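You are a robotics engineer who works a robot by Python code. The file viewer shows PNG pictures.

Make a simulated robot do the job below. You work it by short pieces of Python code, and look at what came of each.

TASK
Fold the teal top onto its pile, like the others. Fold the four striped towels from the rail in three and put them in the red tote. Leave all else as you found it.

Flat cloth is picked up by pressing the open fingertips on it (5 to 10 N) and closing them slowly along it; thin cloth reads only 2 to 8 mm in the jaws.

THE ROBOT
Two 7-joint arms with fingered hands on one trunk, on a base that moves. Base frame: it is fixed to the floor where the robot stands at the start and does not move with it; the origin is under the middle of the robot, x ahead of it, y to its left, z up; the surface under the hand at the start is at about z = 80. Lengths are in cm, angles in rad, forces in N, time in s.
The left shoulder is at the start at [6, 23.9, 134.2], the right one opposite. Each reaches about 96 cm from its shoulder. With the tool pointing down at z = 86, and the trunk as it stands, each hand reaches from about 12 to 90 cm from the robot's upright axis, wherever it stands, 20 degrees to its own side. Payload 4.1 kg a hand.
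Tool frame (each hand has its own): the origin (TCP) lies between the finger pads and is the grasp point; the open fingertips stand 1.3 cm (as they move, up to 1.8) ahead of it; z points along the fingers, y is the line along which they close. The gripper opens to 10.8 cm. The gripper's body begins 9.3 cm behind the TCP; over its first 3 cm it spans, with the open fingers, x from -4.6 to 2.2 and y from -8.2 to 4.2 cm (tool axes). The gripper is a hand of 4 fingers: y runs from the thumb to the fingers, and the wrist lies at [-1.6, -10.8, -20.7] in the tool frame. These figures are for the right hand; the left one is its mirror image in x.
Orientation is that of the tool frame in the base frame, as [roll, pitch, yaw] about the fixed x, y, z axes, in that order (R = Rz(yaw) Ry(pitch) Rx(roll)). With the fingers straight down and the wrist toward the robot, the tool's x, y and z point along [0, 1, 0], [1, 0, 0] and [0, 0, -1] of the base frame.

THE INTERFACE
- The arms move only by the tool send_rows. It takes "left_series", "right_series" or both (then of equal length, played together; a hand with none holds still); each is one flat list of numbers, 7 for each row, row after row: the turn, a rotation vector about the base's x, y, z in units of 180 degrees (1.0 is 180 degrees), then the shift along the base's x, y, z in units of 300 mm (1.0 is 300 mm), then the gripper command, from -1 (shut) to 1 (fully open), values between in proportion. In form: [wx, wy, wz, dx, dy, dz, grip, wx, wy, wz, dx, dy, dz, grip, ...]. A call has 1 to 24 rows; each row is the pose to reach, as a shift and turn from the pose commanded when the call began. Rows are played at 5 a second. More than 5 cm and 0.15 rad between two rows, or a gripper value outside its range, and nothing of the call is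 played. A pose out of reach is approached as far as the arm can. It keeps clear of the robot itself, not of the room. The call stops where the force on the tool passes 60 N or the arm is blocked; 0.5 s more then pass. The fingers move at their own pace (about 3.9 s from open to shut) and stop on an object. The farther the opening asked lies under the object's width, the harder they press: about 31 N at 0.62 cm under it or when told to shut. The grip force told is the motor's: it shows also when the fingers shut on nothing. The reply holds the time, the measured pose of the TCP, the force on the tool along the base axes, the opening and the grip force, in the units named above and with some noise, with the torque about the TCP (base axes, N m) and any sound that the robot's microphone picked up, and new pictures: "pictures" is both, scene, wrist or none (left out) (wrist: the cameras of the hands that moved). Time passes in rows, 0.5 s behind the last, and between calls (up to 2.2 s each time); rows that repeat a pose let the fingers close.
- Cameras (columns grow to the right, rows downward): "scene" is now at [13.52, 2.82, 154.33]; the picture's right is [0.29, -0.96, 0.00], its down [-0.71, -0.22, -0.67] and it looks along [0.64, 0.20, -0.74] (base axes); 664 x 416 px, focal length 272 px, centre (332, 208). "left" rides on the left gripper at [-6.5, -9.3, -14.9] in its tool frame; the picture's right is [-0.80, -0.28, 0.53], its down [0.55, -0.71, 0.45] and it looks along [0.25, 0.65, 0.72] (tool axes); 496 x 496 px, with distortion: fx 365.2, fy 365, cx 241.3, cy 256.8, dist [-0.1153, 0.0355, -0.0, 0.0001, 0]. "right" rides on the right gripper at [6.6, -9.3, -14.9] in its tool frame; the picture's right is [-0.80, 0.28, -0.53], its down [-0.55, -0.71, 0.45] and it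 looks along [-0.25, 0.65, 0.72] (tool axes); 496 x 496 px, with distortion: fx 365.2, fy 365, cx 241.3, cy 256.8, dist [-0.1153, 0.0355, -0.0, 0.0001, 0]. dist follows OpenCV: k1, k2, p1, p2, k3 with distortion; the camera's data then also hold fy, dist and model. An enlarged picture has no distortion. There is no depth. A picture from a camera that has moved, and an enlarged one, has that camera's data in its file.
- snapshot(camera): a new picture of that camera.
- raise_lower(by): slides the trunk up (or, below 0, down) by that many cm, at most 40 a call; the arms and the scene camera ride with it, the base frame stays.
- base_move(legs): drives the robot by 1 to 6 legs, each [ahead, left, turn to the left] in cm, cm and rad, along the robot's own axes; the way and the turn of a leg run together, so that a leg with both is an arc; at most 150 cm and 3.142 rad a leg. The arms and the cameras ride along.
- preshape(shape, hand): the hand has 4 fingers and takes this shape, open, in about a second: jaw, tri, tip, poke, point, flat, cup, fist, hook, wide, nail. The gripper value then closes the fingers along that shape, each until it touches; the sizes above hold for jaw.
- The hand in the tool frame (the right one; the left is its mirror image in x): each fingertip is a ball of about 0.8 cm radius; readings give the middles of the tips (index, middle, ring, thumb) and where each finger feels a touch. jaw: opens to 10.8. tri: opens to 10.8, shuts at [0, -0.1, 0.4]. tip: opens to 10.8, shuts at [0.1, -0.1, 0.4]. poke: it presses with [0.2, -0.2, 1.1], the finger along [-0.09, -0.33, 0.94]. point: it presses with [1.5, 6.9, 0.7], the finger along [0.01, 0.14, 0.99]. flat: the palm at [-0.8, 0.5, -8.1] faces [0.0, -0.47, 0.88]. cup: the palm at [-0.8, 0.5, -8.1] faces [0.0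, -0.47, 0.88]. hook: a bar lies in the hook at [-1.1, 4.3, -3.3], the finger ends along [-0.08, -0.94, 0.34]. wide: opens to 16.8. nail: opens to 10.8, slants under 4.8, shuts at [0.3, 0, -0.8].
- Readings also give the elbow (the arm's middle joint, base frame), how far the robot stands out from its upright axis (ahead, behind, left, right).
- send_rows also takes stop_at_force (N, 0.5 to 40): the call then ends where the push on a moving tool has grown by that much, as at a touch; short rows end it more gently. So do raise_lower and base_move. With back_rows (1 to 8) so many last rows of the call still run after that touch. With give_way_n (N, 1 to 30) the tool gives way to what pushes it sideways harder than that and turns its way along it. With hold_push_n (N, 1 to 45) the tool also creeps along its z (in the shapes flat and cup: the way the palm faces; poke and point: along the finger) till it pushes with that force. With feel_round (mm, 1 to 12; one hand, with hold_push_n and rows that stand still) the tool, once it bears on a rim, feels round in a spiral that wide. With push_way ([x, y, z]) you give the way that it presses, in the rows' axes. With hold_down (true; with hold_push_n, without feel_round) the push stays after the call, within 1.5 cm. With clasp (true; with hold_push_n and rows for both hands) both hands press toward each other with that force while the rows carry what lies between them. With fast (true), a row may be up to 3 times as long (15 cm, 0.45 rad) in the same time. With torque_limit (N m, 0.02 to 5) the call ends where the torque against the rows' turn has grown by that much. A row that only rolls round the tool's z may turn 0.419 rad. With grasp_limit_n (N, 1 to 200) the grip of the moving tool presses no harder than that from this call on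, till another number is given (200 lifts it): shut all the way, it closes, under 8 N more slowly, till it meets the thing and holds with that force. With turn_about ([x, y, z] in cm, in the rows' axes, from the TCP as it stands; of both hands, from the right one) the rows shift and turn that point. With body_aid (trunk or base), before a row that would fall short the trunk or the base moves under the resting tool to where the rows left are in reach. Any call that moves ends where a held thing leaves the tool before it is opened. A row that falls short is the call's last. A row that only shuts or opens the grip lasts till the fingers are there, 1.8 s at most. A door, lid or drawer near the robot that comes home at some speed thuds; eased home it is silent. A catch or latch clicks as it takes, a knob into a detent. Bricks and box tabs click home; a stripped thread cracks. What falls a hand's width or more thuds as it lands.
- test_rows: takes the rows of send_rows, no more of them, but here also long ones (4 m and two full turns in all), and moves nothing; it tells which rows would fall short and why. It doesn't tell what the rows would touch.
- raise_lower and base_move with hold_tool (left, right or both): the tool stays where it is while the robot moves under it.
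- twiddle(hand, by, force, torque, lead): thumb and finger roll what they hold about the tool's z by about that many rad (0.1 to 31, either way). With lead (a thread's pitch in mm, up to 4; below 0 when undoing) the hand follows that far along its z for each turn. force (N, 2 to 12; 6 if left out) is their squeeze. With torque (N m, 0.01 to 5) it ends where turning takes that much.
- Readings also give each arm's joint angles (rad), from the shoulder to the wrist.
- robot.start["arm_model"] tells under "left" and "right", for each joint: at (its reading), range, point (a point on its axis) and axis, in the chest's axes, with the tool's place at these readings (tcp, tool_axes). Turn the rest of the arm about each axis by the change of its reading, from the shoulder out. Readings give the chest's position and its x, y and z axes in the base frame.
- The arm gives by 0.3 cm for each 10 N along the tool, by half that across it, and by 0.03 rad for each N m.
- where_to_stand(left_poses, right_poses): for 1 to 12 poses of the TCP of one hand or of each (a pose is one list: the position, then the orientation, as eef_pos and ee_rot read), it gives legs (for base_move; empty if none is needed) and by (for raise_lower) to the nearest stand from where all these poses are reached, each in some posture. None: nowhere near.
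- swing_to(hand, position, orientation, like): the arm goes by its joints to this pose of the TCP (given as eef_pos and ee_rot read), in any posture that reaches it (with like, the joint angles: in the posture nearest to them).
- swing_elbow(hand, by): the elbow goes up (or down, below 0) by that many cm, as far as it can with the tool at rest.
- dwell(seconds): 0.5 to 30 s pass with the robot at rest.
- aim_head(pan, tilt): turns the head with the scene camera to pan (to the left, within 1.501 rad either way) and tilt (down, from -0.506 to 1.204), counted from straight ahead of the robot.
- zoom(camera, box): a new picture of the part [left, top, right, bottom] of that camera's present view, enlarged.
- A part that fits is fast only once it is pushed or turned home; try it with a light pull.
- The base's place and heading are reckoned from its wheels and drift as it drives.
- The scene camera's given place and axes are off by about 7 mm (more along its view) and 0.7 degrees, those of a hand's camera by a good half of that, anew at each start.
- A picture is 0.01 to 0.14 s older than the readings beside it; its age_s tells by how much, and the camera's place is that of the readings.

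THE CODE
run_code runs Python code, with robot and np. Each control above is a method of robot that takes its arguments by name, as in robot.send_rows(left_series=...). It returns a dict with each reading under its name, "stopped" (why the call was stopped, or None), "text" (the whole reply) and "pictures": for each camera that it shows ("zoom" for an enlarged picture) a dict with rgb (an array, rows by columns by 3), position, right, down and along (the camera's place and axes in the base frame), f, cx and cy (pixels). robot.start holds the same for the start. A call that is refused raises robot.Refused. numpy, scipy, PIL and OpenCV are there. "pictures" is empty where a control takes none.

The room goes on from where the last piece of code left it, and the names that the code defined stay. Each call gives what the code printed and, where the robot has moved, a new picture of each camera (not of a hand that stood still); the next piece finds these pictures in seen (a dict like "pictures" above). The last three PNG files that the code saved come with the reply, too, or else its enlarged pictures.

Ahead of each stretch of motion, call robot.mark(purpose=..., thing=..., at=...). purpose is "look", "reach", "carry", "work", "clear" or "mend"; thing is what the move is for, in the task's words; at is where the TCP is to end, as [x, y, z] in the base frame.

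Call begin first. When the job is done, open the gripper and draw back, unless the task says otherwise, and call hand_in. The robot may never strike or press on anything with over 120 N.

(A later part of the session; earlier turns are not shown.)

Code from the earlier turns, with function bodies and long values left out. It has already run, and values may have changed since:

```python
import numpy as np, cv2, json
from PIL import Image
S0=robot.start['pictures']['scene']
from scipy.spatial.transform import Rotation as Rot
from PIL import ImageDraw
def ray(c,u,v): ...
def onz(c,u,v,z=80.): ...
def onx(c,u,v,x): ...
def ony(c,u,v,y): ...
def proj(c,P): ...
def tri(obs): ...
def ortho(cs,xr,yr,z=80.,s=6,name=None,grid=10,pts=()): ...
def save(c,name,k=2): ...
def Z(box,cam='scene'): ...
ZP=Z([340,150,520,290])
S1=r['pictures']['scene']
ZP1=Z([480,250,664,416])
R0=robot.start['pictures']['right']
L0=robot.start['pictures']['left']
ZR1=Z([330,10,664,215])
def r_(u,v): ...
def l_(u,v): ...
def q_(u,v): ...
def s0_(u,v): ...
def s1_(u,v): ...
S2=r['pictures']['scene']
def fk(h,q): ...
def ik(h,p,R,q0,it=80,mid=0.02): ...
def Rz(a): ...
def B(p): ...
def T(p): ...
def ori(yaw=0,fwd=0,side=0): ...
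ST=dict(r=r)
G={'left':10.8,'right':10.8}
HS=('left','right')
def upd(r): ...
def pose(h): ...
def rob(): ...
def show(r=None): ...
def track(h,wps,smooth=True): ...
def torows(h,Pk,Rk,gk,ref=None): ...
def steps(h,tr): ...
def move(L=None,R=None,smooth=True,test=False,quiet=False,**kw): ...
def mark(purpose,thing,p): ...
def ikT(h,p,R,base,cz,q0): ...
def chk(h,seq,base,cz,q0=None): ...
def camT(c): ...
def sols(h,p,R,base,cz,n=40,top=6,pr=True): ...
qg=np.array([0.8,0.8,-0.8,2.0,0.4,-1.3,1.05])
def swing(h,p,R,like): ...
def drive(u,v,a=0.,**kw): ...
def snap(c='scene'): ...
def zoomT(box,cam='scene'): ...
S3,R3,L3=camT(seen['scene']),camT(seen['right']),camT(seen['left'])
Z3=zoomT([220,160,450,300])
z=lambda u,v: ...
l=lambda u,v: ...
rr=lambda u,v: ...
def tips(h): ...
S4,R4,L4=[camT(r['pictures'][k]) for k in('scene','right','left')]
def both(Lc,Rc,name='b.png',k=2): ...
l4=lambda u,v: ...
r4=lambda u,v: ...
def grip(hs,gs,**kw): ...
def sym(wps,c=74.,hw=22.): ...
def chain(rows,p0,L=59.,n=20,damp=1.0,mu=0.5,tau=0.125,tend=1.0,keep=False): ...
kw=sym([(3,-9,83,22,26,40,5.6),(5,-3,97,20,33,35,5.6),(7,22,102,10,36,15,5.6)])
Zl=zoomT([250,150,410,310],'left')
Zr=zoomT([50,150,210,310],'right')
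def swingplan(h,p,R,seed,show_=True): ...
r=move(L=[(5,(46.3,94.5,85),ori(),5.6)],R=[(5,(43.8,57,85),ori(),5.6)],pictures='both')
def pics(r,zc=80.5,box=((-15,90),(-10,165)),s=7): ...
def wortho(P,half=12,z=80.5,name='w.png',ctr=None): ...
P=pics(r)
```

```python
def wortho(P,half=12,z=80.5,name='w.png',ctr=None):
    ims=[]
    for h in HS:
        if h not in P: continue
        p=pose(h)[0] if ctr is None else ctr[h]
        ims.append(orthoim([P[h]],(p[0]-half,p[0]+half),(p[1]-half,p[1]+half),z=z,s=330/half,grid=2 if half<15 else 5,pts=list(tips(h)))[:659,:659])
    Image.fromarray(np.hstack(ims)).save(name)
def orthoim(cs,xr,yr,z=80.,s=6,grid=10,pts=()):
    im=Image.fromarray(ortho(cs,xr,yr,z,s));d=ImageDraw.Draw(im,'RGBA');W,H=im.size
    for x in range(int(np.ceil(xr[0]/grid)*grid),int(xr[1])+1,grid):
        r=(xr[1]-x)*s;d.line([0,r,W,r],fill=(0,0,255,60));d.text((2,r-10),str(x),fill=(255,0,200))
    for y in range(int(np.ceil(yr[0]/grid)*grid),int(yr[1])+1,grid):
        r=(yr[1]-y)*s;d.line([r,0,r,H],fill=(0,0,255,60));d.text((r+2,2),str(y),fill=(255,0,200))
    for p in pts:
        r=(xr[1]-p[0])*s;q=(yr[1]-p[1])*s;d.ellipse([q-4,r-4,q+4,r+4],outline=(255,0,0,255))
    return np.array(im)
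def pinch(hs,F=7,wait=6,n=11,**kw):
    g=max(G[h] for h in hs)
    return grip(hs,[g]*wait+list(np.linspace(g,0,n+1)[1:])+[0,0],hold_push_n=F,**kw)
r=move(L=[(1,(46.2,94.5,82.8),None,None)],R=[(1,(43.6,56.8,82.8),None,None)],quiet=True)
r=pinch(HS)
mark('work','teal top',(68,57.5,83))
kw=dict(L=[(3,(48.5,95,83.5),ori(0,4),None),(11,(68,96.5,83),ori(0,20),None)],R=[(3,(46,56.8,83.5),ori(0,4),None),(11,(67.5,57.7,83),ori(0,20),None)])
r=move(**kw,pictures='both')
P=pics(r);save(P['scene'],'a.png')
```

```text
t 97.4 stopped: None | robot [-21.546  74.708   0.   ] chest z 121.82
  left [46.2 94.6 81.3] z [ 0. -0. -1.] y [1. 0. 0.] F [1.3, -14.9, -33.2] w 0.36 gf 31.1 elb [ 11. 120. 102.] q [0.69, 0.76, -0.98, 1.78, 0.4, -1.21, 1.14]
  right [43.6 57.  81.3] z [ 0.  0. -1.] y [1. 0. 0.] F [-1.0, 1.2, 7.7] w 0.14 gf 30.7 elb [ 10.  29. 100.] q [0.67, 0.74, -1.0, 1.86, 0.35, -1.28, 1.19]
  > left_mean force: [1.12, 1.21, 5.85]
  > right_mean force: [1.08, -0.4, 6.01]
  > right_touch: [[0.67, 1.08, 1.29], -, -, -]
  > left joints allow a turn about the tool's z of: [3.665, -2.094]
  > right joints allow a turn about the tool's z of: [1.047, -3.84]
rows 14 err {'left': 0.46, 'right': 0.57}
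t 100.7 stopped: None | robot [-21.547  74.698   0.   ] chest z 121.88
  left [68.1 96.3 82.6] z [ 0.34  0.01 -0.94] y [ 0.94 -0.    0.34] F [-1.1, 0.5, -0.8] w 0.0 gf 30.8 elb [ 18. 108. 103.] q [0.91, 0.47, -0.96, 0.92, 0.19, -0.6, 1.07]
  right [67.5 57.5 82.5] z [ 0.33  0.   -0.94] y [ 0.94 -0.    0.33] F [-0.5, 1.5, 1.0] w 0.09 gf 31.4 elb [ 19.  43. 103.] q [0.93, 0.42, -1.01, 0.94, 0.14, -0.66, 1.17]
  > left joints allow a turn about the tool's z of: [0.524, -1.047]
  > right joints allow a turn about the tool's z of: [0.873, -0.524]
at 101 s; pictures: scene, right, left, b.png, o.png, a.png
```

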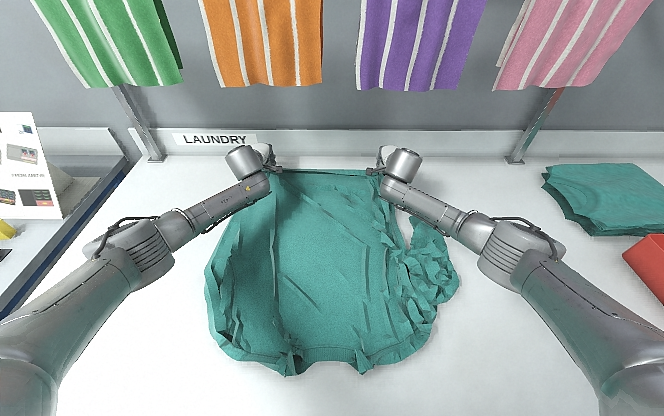

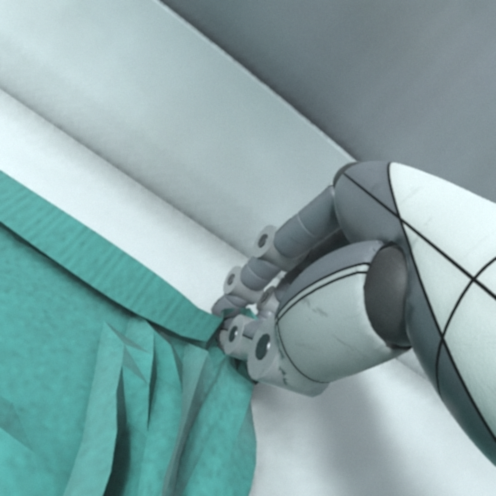

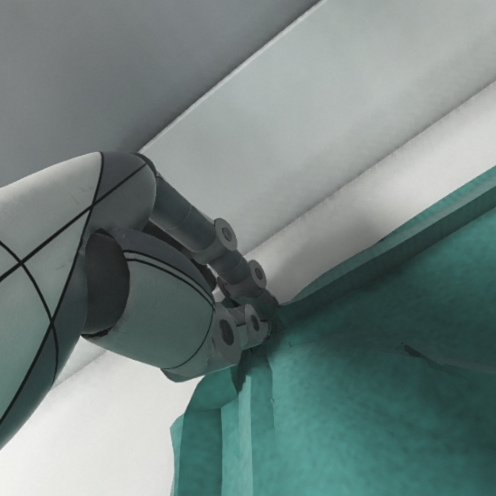

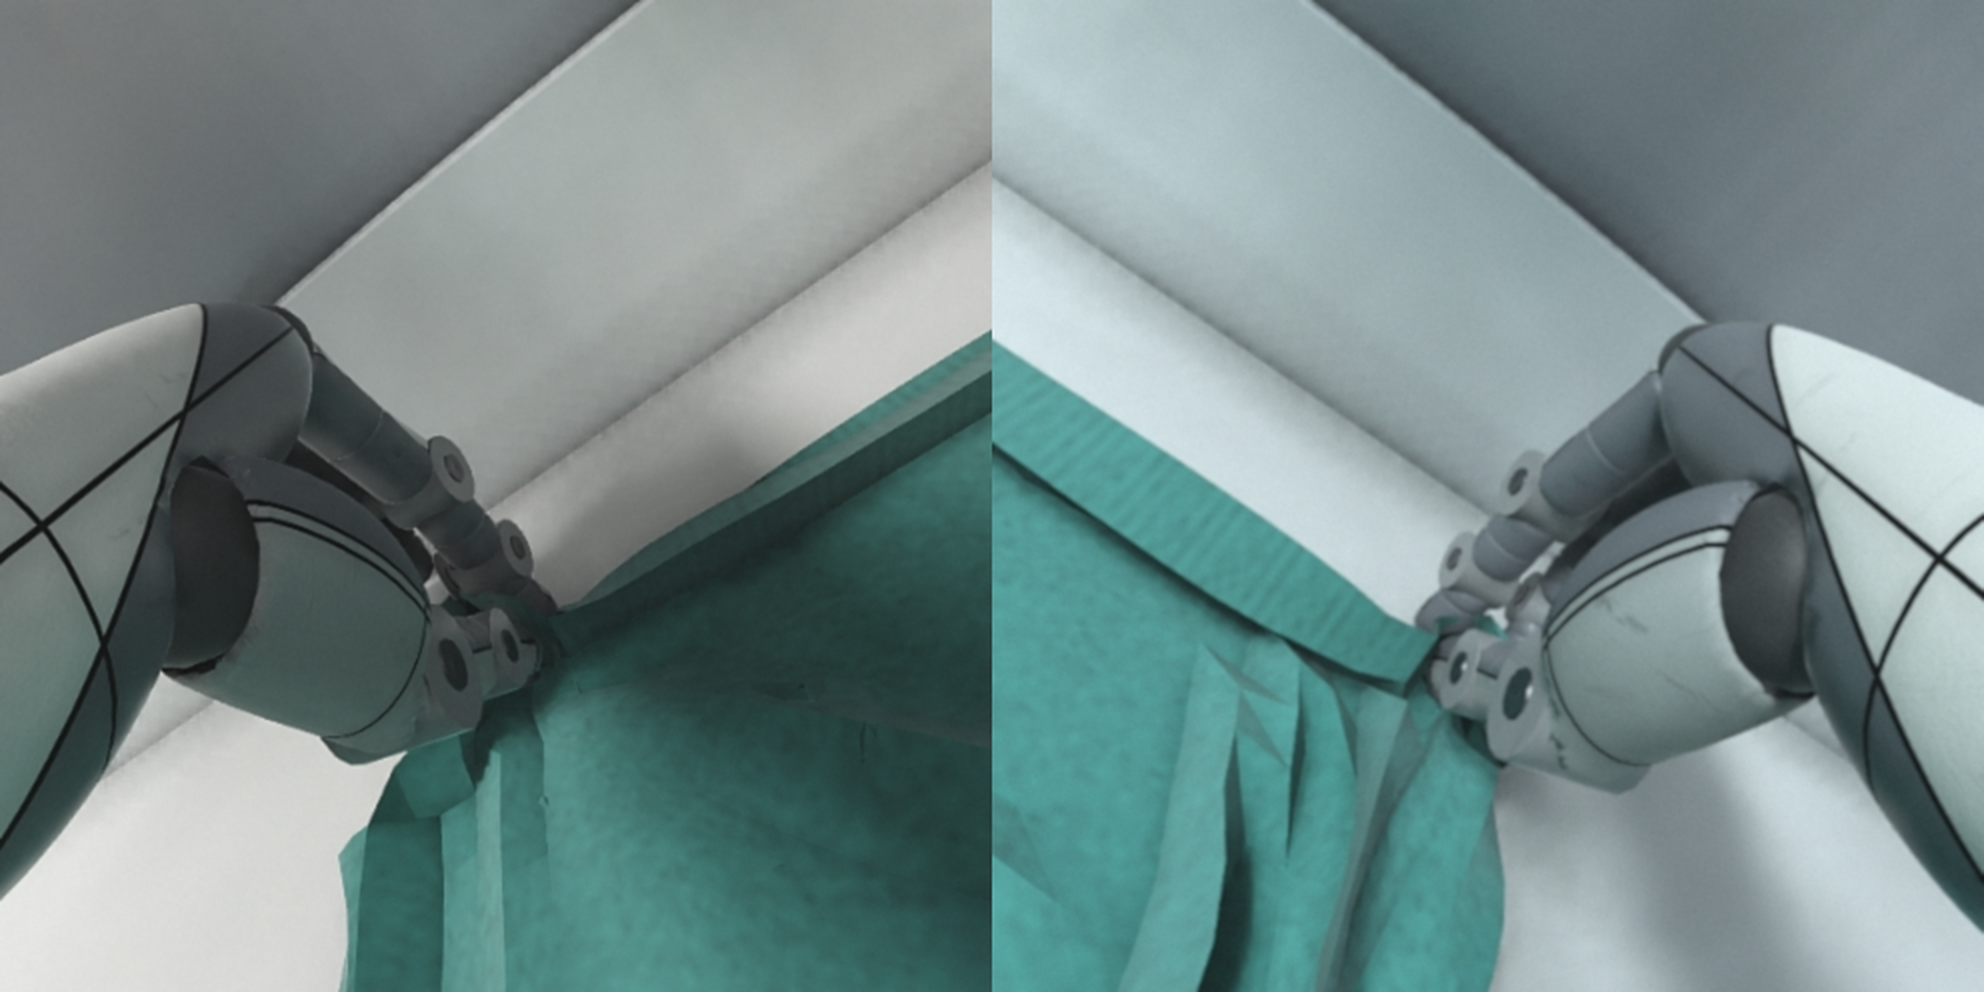

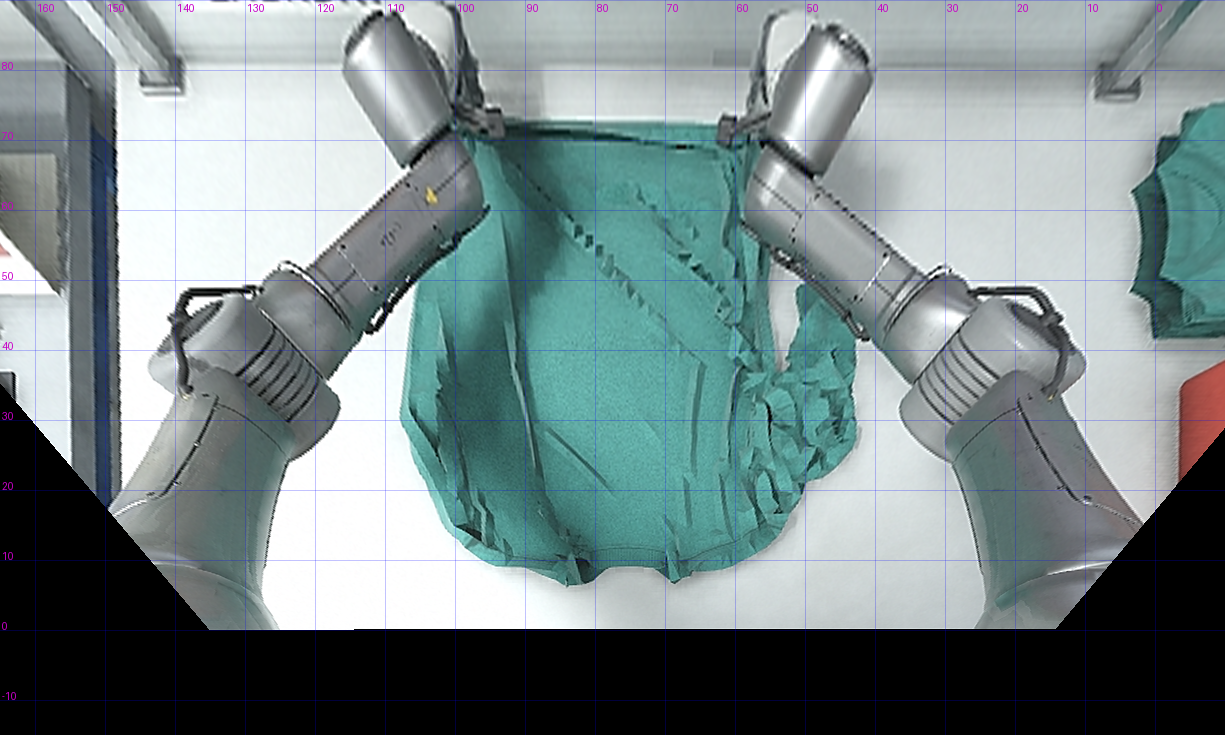

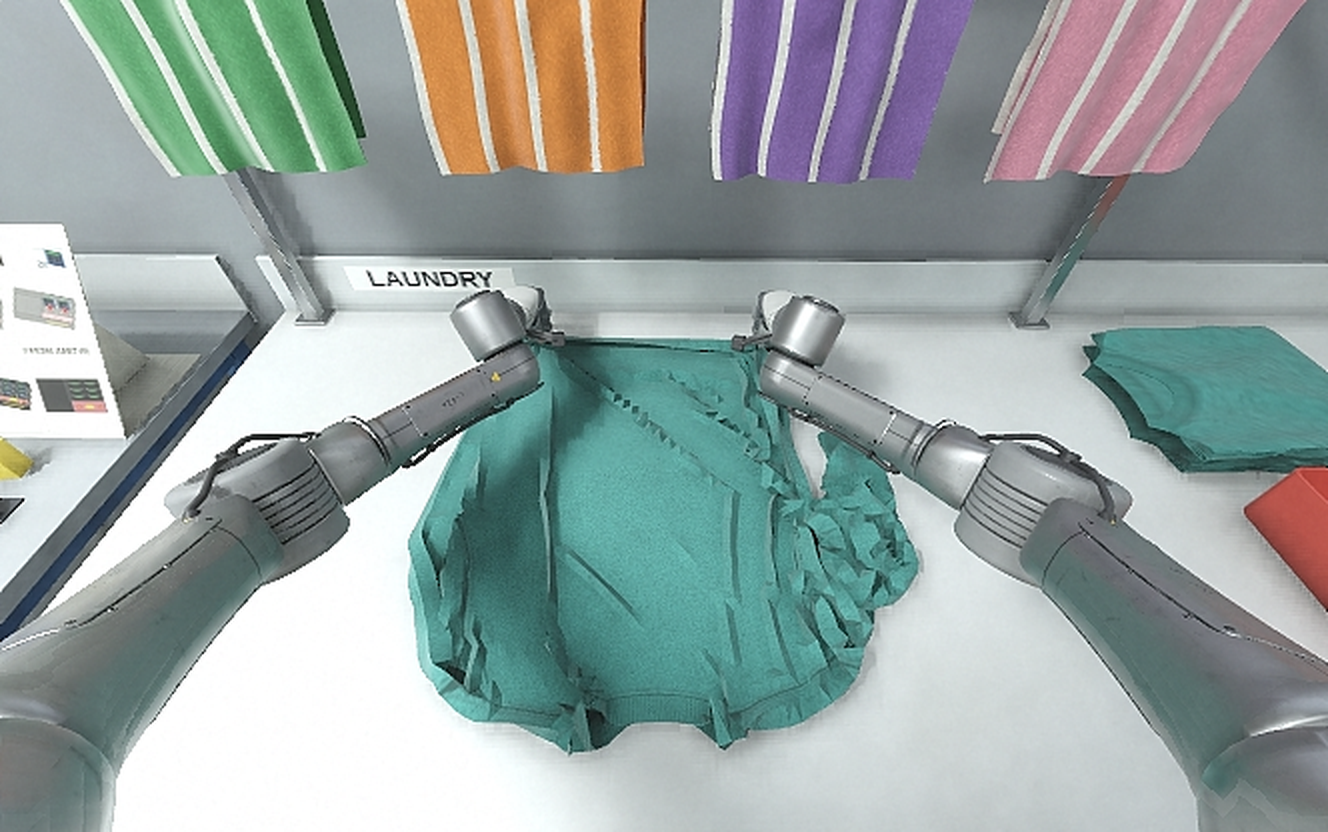

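```python
mark('clear','teal top',(48,42,94))
kw=dict(L=[(4,(69.8,96.5,82.6),ori(0,24),3.6),(3,(72.5,96.5,83.3),ori(0,30),4),(3,(71,98,89),ori(0,30),5.6),(8,(48,112,95),ori(0,10),5.6)],
        R=[(4,(69.3,57.5,82.6),ori(0,24),3.6),(3,(72,57.5,83.3),ori(0,30),4),(3,(70.5,56,89),ori(0,30),5.6),(8,(38,40,95),ori(0,5),5.6)])
r=move(**kw,test=True)
if 'every row' in r['text']:
    r=move(**kw,pictures='both');P=pics(r);save(P['scene'],'a.png')
```

```text
N 24 every row is in reach
left fingertips at the last pose, as now bent (base frame): [[66.1, 114.6, 94.7], [65.7, 116.5, 94.8], [65.1, 118.3, 95.0], [65.0, 115.3, 94.9]]
right fingertips at the last pose, as now bent (base frame): [[61.9, 44.0, 94.7], [61.8, 41.8, 94.7], [61.5, 40.2, 95.0], [60.7, 43.1, 94.9]]
rows 24 err {'left': 0.08, 'right': 0.11}
t 106.2 stopped: None | robot [-21.547  74.698   0.   ] chest z 121.83
  left [ 47.9 112.   95. ] z [ 0.18 -0.   -0.98] y [ 0.98 -0.    0.18] F [2.6, 0.8, -1.9] w 5.37 gf 0.1 elb [  4. 132. 114.] q [0.7, 1.24, -0.88, 1.92, 0.61, -0.93, 1.07]
  right [38.  40.  95.1] z [ 0.1  0.  -1. ] y [1.   0.01 0.1 ] F [-0.2, -1.2, -1.3] w 5.46 gf 0.2 elb [ -0.  15. 116.] q [0.56, 1.35, -0.82, 2.24, 0.59, -1.08, 1.19]
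  > left joints allow a turn about the tool's z of: [3.665, -2.094]
  > right joints allow a turn about the tool's z of: [1.745, -4.014]
at 106 s; pictures: scene, right, left, b.png, o.png, a.png
```

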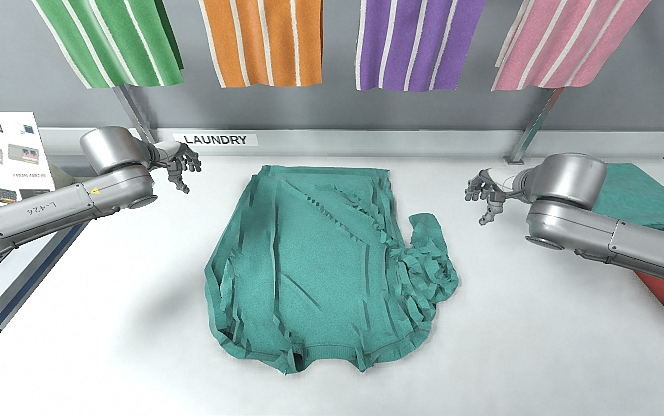

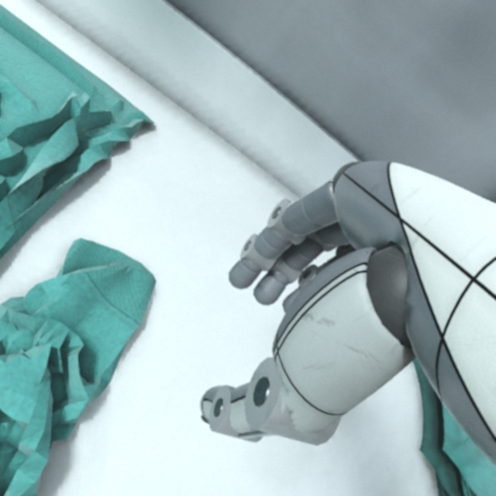

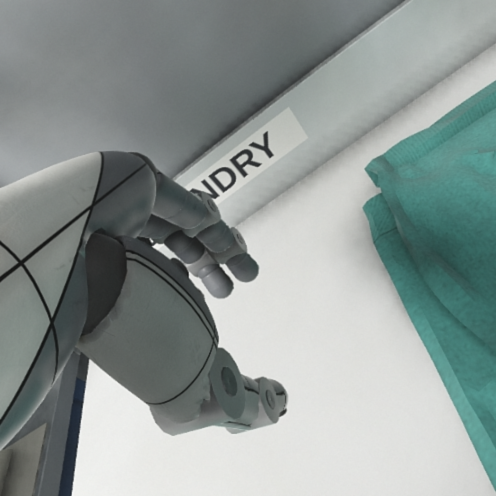

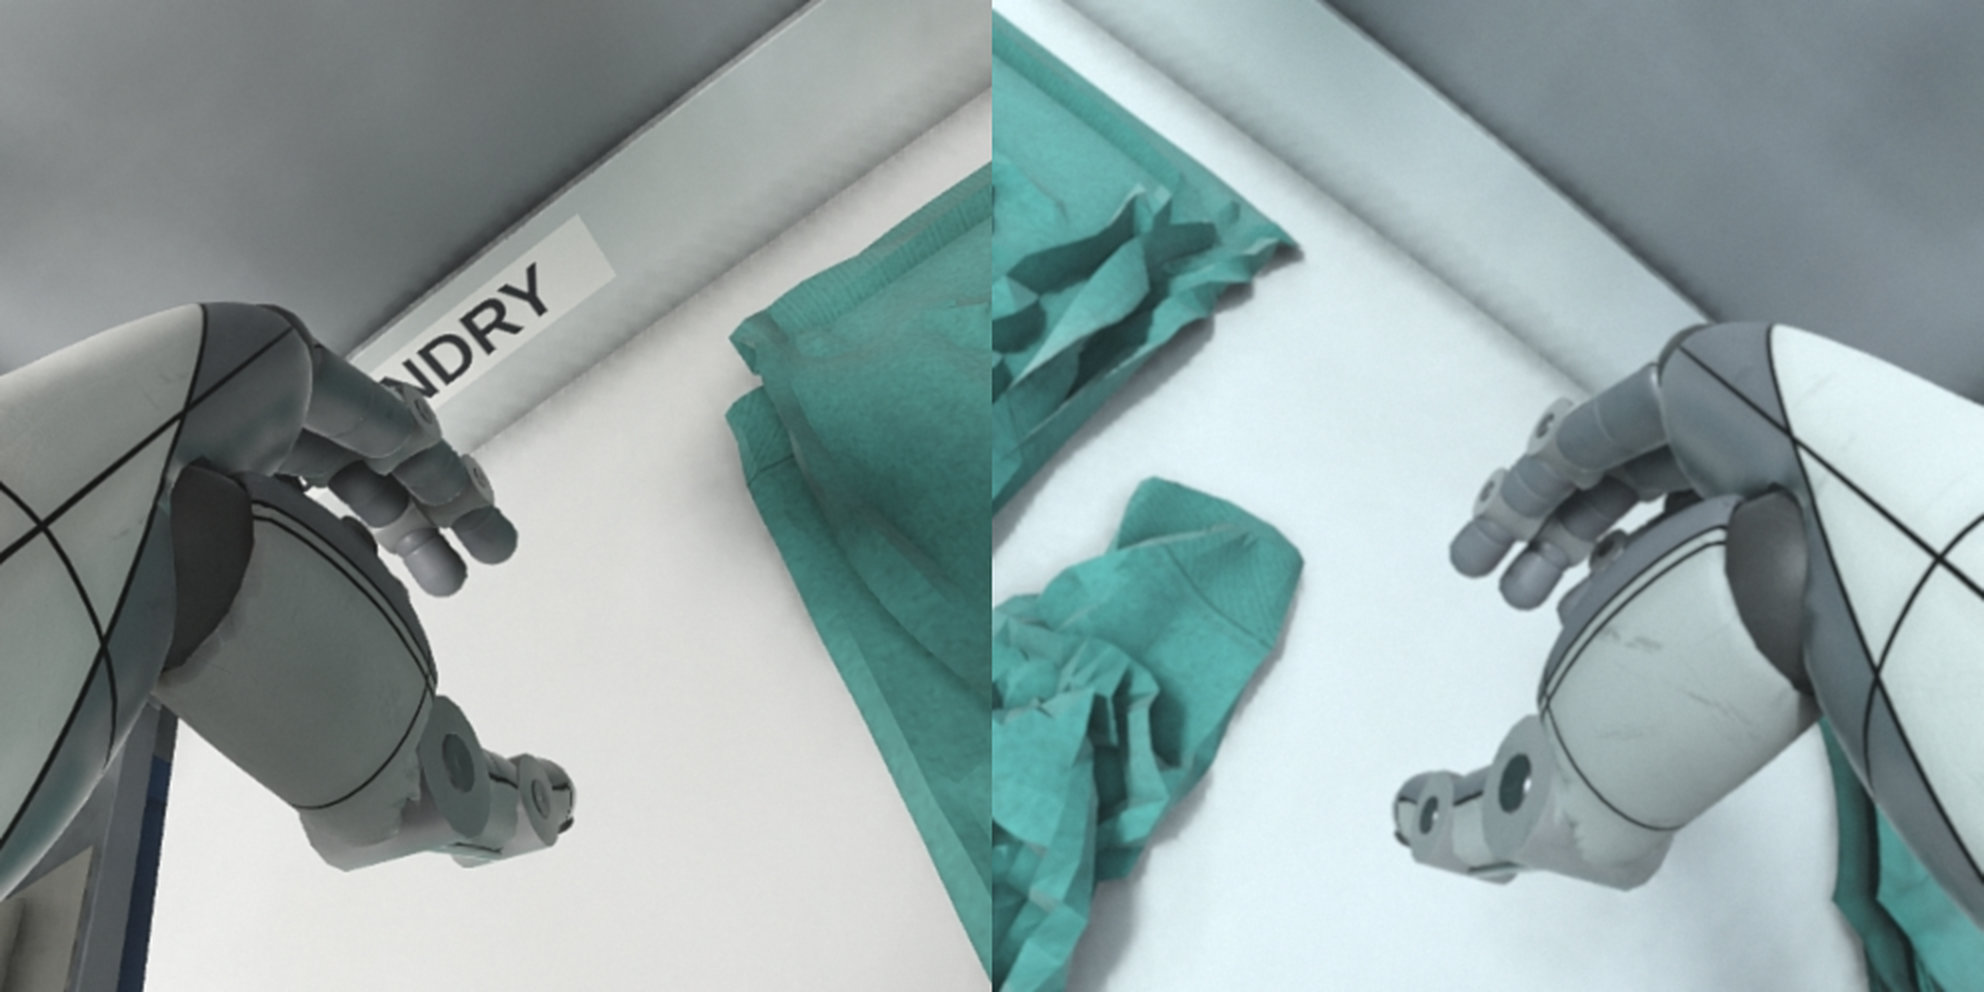

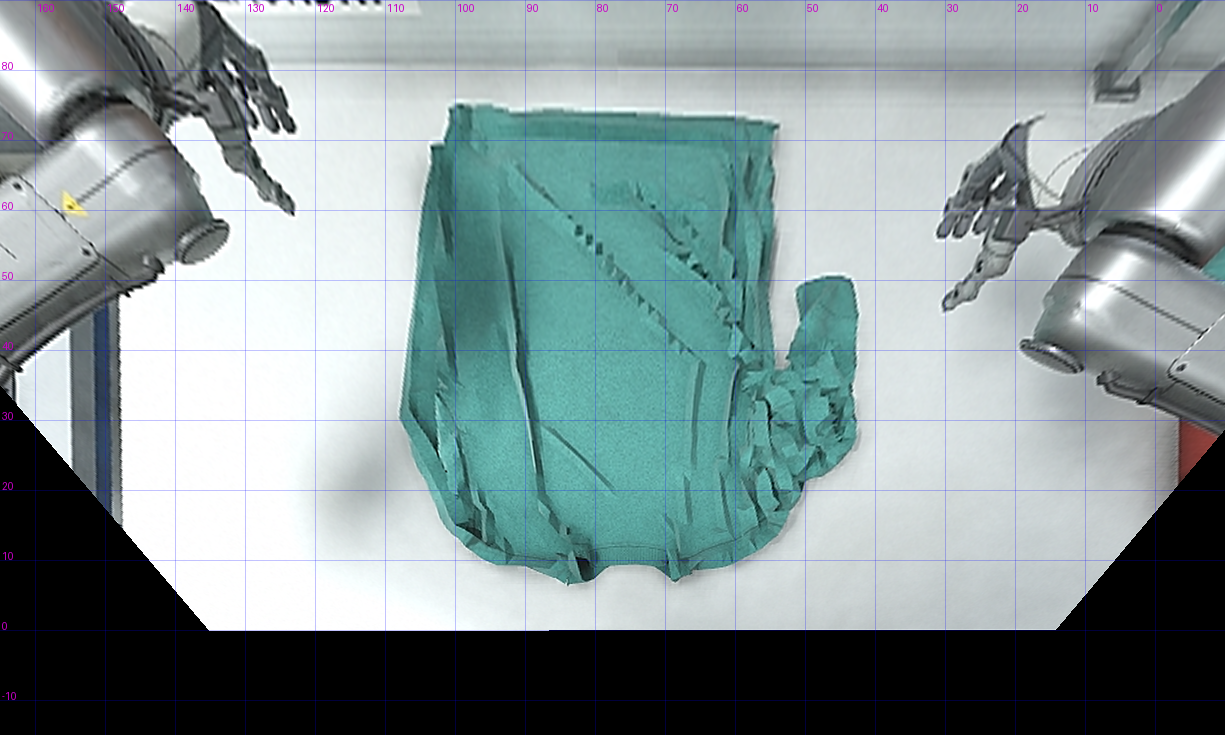

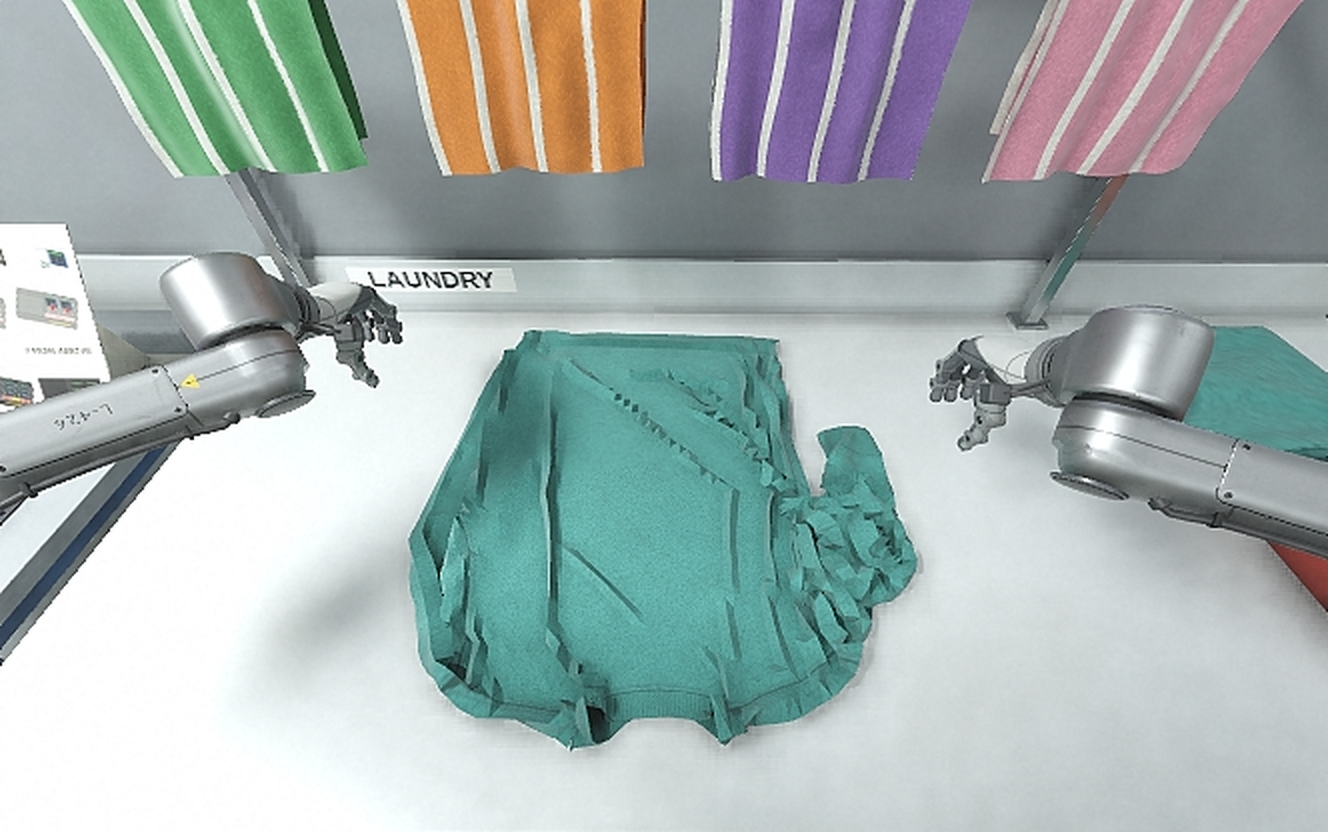

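```python
Zl=zoomT([330,130,490,290],'left');Zr=zoomT([20,210,180,370],'right')
Image.fromarray(np.hstack([orthoim([Zl],(52,76),(90,114),z=80.5,s=28,grid=2),orthoim([Zr],(32,56),(36,60),z=80.5,s=28,grid=2)])).save('w.png')
Za=zoomT([195,155,470,385]);Image.fromarray(orthoim([Za],(0,80),(35,115),z=80.8,s=14,grid=5)).save('o.png')
```

```text
at 106 s; pictures: w.png, o.png
```

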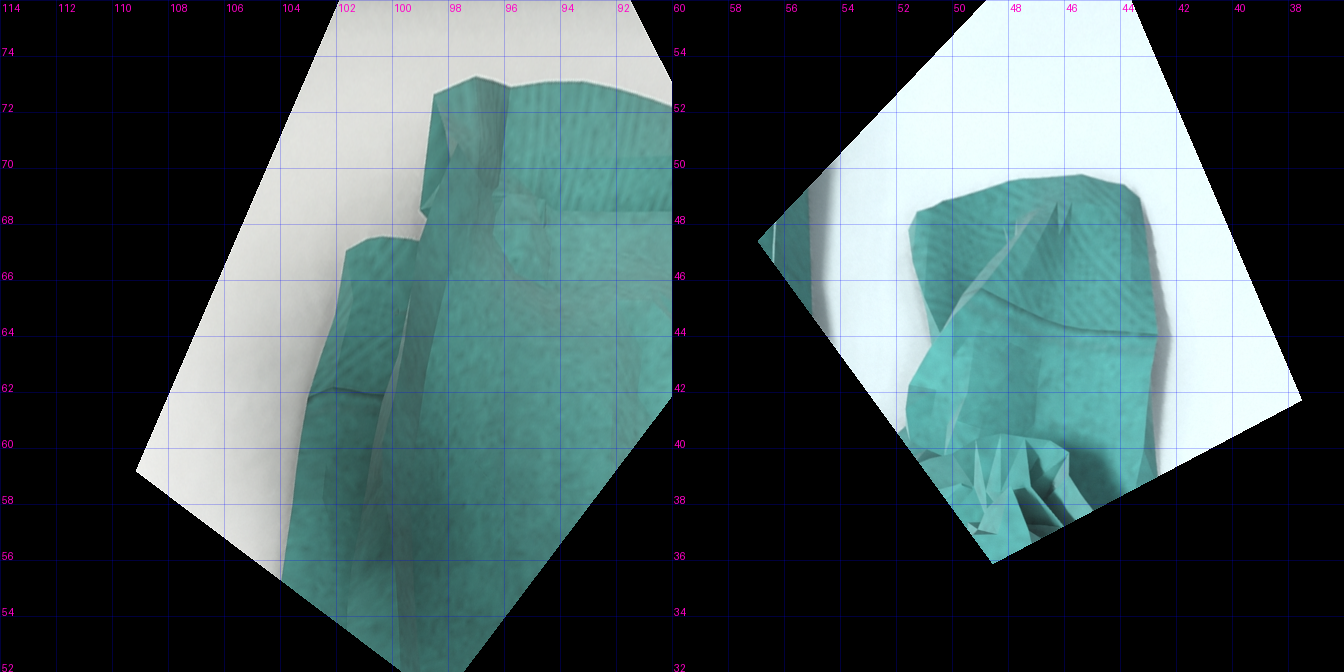

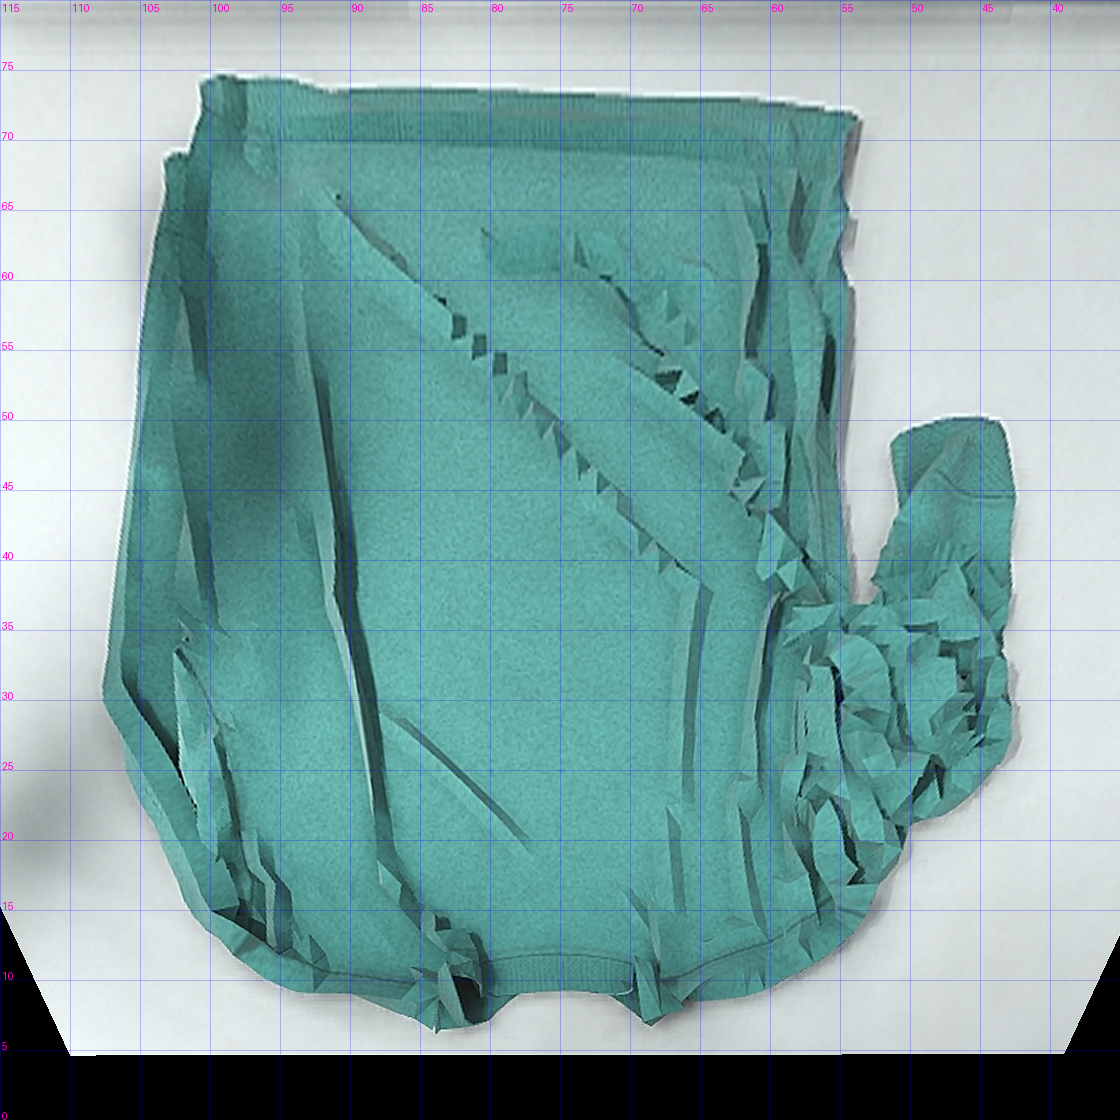

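```python
from scipy.optimize import least_squares
def corr(c,x):
    A=np.array([c['right'],c['down'],c['along']]).T;d=dict(c)
    d['position']=np.array(c['position'])+A@x[:3];A2=A@Rot.from_rotvec(np.radians(x[3:])).as_matrix()
    d['right'],d['down'],d['along']=A2.T;return d
print(np.array(Z3['along'])-S3['along'])
OB=[] # (cam name, cam, u, v, point id)
def add(k,c,u,v,i): OB.append((k,c,u,v,i))
for i,o in dict(collR=[z(743,154),l(931,270),rr(1164,369),r4(1184,255)],collL=[z(511,156),l(758,392),l4(763,254)],shR=[z(975,221),rr(1294,520),r4(1458,608)],shL=[z(284,227),l(638,549),l4(507,608)],apR=[z(1119,523),rr(1211,840)],apL=[z(140,537),l(732,874)]).items():
    for c,u,v in o: add('scene' if c is Z3 else 'left' if (c is L3 or c is L4) else 'right',c,u,v,i)
S0t,S1t,R0t,L0t,ZR1t=[camT(c) for c in(S0,S1,R0,L0,ZR1)]
for i,o in dict(p1=[('right',R0t,416/2.4,198/2.4),('scene',ZR1t,499,139.5),('scene',S0t,363.5,8.5)],p2=[('left',L0t,749/2.4,277/2.4),('scene',ZR1t,203,276.5)],p3=[('left',L0t,440/2.4,52/2.4),('scene',ZR1t,199.5,84.5)],p4=[('left',L0t,648/2.4,355/2.4),('scene',ZR1t,153,256)],
    collR0=[('left',L0t,597/2.4,604/2.4),('scene',ZR1t,87.5,339.5)],collL0=[('left',L0t,490/2.4,690/2.4),('scene',ZR1t,35,312)],apR0=[('left',L0t,903/2.4,703/2.4),('scene',S0t,247.5,214)],cuff0=[('right',R0t,66/2.4,1058/2.4),('scene',S0t,354.5,277),('scene',S1t,450,353.5)],
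    pile1=[('right',R0t,340/2.4,650/2.4),('scene',camT(ZP),201,80),('scene',camT(ZP1),323,24.5)],tote1=[('right',R0t,243/2.4,980/2.4),('scene',camT(ZP),219,273)]).items():
    for k,c,u,v in o: add(k,c,u,v,i)
ids=sorted({o[4] for o in OB});flat={i for i in ids if i[:2] in('co','sh','ap','cu')}
P0=np.array([tri([(c,u,v) for k,c,u,v,j in OB if j==i])[0] for i in ids])
# fingertips (tool frame) as seen at the ready pose and the hover pose
def toolpt(c,h,t):
    cp=np.array([-6.5,-9.3,-14.9]) if h=='left' else np.array([6.6,-9.3,-14.9]);s=1 if h=='left' else -1
    Ac=np.array([[-0.7983,-0.2836*s,0.5313*s],[0.5487*s,-0.7062,0.4475],[0.2483*s,0.6488,0.7194]]).T
    return np.array([c['right'],c['down'],c['along']]).T@(Ac.T@(np.array(t)-cp))+c['position']
FT=[]
for h,c,t,uv in(('left',L4,[-0.87,3.5,0.4],(490/2,537/2)),('left',L4,[1.0,3.6,0.4],(438/2,571/2)),('right',R4,[0.85,3.55,0.35],((1477-992)/2,551/2)),('right',R4,[-0.9,3.6,0.4],((1529-992)/2,584/2))): FT.append((h,c,toolpt(c,h,t),uv))
for h,c,t,uv in(('left',L3,[-0.86,6.1,0.31],(109/2,80/2)),('left',L3,[1.1,6.05,0.45],(63/2,78/2)),('right',R3,[0.92,6.18,0.31],(1210/2,92/2)),('right',R3,[-0.97,6.23,0.38],(1255/2,92/2))): FT.append(('scene',Z3,toolpt(c,h,t),uv))
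K=['scene','left','right']
def res(x):
    X={k:x[6*i:6*i+6] for i,k in enumerate(K)};Pp=x[18:].reshape(-1,3);o=[]
    for k,c,u,v,i in OB: o+=list((proj(corr(c,X[k]),Pp[ids.index(i)])-[u,v])/c['f']/0.002)
    for k,c,p,uv in FT: o+=list((proj(corr(c,X[k]),p)-uv)/c['f']/(0.002 if k=='scene' else 0.007))
    for i in flat: o.append((Pp[ids.index(i),2]-80.4)/0.2)
    o+=list(X['scene']/[.6,.6,1,.6,.6,.6])+list(X['left']/.35)+list(X['right']/.35);return np.array(o)
sol=least_squares(res,np.r_[np.zeros(18),P0.ravel()]);CAL={k:sol.x[6*i:6*i+6] for i,k in enumerate(K)}
print({k:v.round(2) for k,v in CAL.items()},np.sqrt(np.mean(sol.fun**2)),np.abs(sol.fun).max())
for i,p in zip(ids,sol.x[18:].reshape(-1,3)): print(i,p.round(1))
```

```text
[0. 0. 0.]
{'scene': array([-0.16, -0.22,  0.53, -0.56,  0.08, -0.63]), 'left': array([-0.19,  0.1 , -0.02, -0.28, -0.22,  0.04]), 'right': array([-0.  , -0.11,  0.04,  0.05,  0.09, -0.28])} 0.3617373152564257 1.0534918844157037
apL [ 41.8 101.7  80.4]
apR [42.3 46.4 80.4]
apR0 [42.4 46.5 80.4]
collL [73.7 82.5 80.4]
collL0 [73.9 82.9 80.4]
collR [73.6 66.1 80.5]
collR0 [74.1 66.4 80.4]
cuff0 [27.1  5.4 80.3]
p1 [ 60.2  13.3 138.7]
p2 [ 57.7  37.3 115. ]
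p3 [ 58.8  45.1 138.7]
p4 [ 57.9  46.  115.1]
pile1 [70.1  0.6 83.5]
shL [66.6 97.4 80.4]
shR [67.2 50.8 80.4]
tote1 [36.  -3.4 88.9]
at 106 s; pictures: none, as the robot has not moved
```

```python
def camC(c,k): return corr(camT(c),CAL[k])
def snap(c='scene'): return camC(robot.snapshot(camera=c)['pictures'][c],c)
def zoomT(box,cam='scene'): return camC(Z(box,cam),cam)
def pics(r,zc=80.6,box=((-15,90),(-10,165)),s=7,w=True):
    P={k:camC(v,k) for k,v in r['pictures'].items()}
    if w and 'left' in P and 'right' in P: both(P['left'],P['right'])
    if 'scene' in P and box: Image.fromarray(orthoim([P['scene']],*box,z=zc,s=s)).save('o.png')
    return P
ZPc,ZP1c,R0c,S0c,S2c=camC(ZP,'scene'),camC(ZP1,'scene'),camC(R0,'right'),camC(S0,'scene'),camC(S2,'scene')
print('far right',tri([(R0c,576/2.4,765/2.4),(ZPc,441,105)]))
print('collar far',tri([(R0c,273/2.4,701/2.4),(ZPc,168,117)]))
print('tote FR',tri([(R0c,692/2.4,1140/2.4),(S0c,563.5,271.5)]))
for n,uv in dict(FL=(389,242),FR=(565,270.5),NL=(377,372)).items(): print(n,onz(S0c,*uv,88.9).round(1))
for n,uv in dict(FL=(786,251),FR=(1141,307),NL=(749,482),NR=(1158,557)).items(): print(n,onz(S2c,uv[0]/2,uv[1]/2,88.9).round(1))
for n,uv in dict(FL=(791,286),FR=(1088,342),NR=(1097,541)).items(): print('floor',n,onz(S2c,uv[0]/2,uv[1]/2,80.5).round(1))
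Image.fromarray(np.hstack([orthoim([c],(35,85),(-40,12),z=83.6,s=13,grid=5) for c in(ZPc,R0c)])).save('o.png')
```

```text
far right (array([ 70.96, -28.83,  84.66]), [0.21, 0.21])
collar far (array([60.69,  4.11, 84.93]), [0.1, 0.1])
tote FR (array([ 37.07, -49.18,  88.56]), [0.15, 0.15])
FL [35.8 -2.6 88.9]
FR [ 37.3 -49.6  88.9]
NL [ 2.2 -3.  88.9]
FL [35.5 -2.4 88.9]
FR [ 37.6 -49.8  88.9]
NL [ 2.2 -3.1 88.9]
NR [  4.3 -49.3  88.9]
floor FL [36.1 -5.  80.5]
floor FR [ 36.6 -48.9  80.5]
floor NR [  7.1 -48.9  80.5]
at 106 s; pictures: o.png
```

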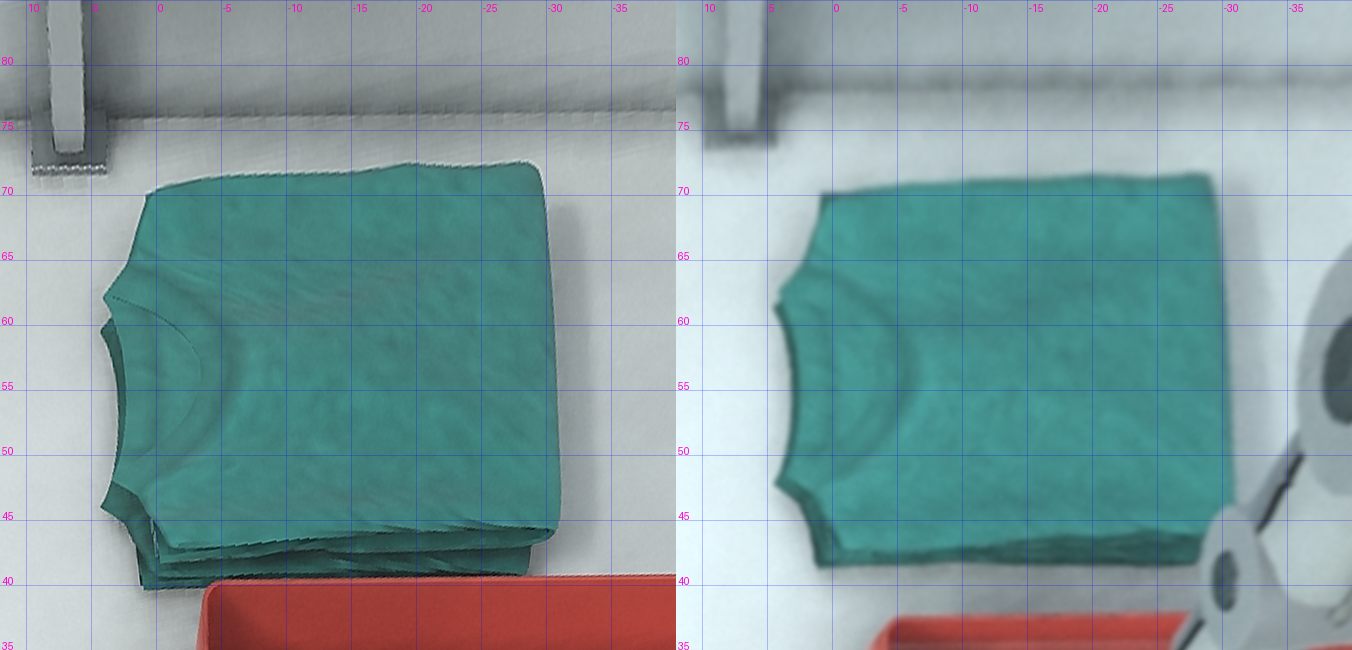

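```python
mark('reach','teal top sleeves',(46.5,47,84))
r=move(L=[(5,(60,104,89),ori(-5,3),4.8),(3,(63.6,102.3,84.3),ori(-8),4.8)],R=[(5,(44.5,45.5,89),ori(0,2),4.8),(3,(46.6,47.3,84.3),ori(),4.8)],pictures='both')
P=pics(r,box=None,w=False);wortho(P,half=10)
```

```text
rows 8 err {'left': 0.1, 'right': 0.06}
t 108.4 stopped: None | robot [-21.547  74.698   0.   ] chest z 121.81
  left [ 63.7 102.3  84.2] z [-0.01 -0.   -1.  ] y [ 0.99 -0.14 -0.01] F [0.5, 1.3, -1.5] w 4.74 gf 0.1 elb [ 20. 114. 110.] q [1.05, 0.67, -1.09, 1.04, 0.97, -0.8, 0.54]
  right [46.6 47.2 84.3] z [-0. -0. -1.] y [ 1. -0. -0.] F [0.0, -1.0, -0.5] w 4.74 gf 0.1 elb [  9.  24. 107.] q [0.72, 0.96, -1.0, 1.84, 0.54, -1.12, 1.12]
  > left joints allow a turn about the tool's z of: [0.349, -1.222]
  > right joints allow a turn about the tool's z of: [2.094, -3.491]
at 108 s; pictures: scene, right, left, w.png
```

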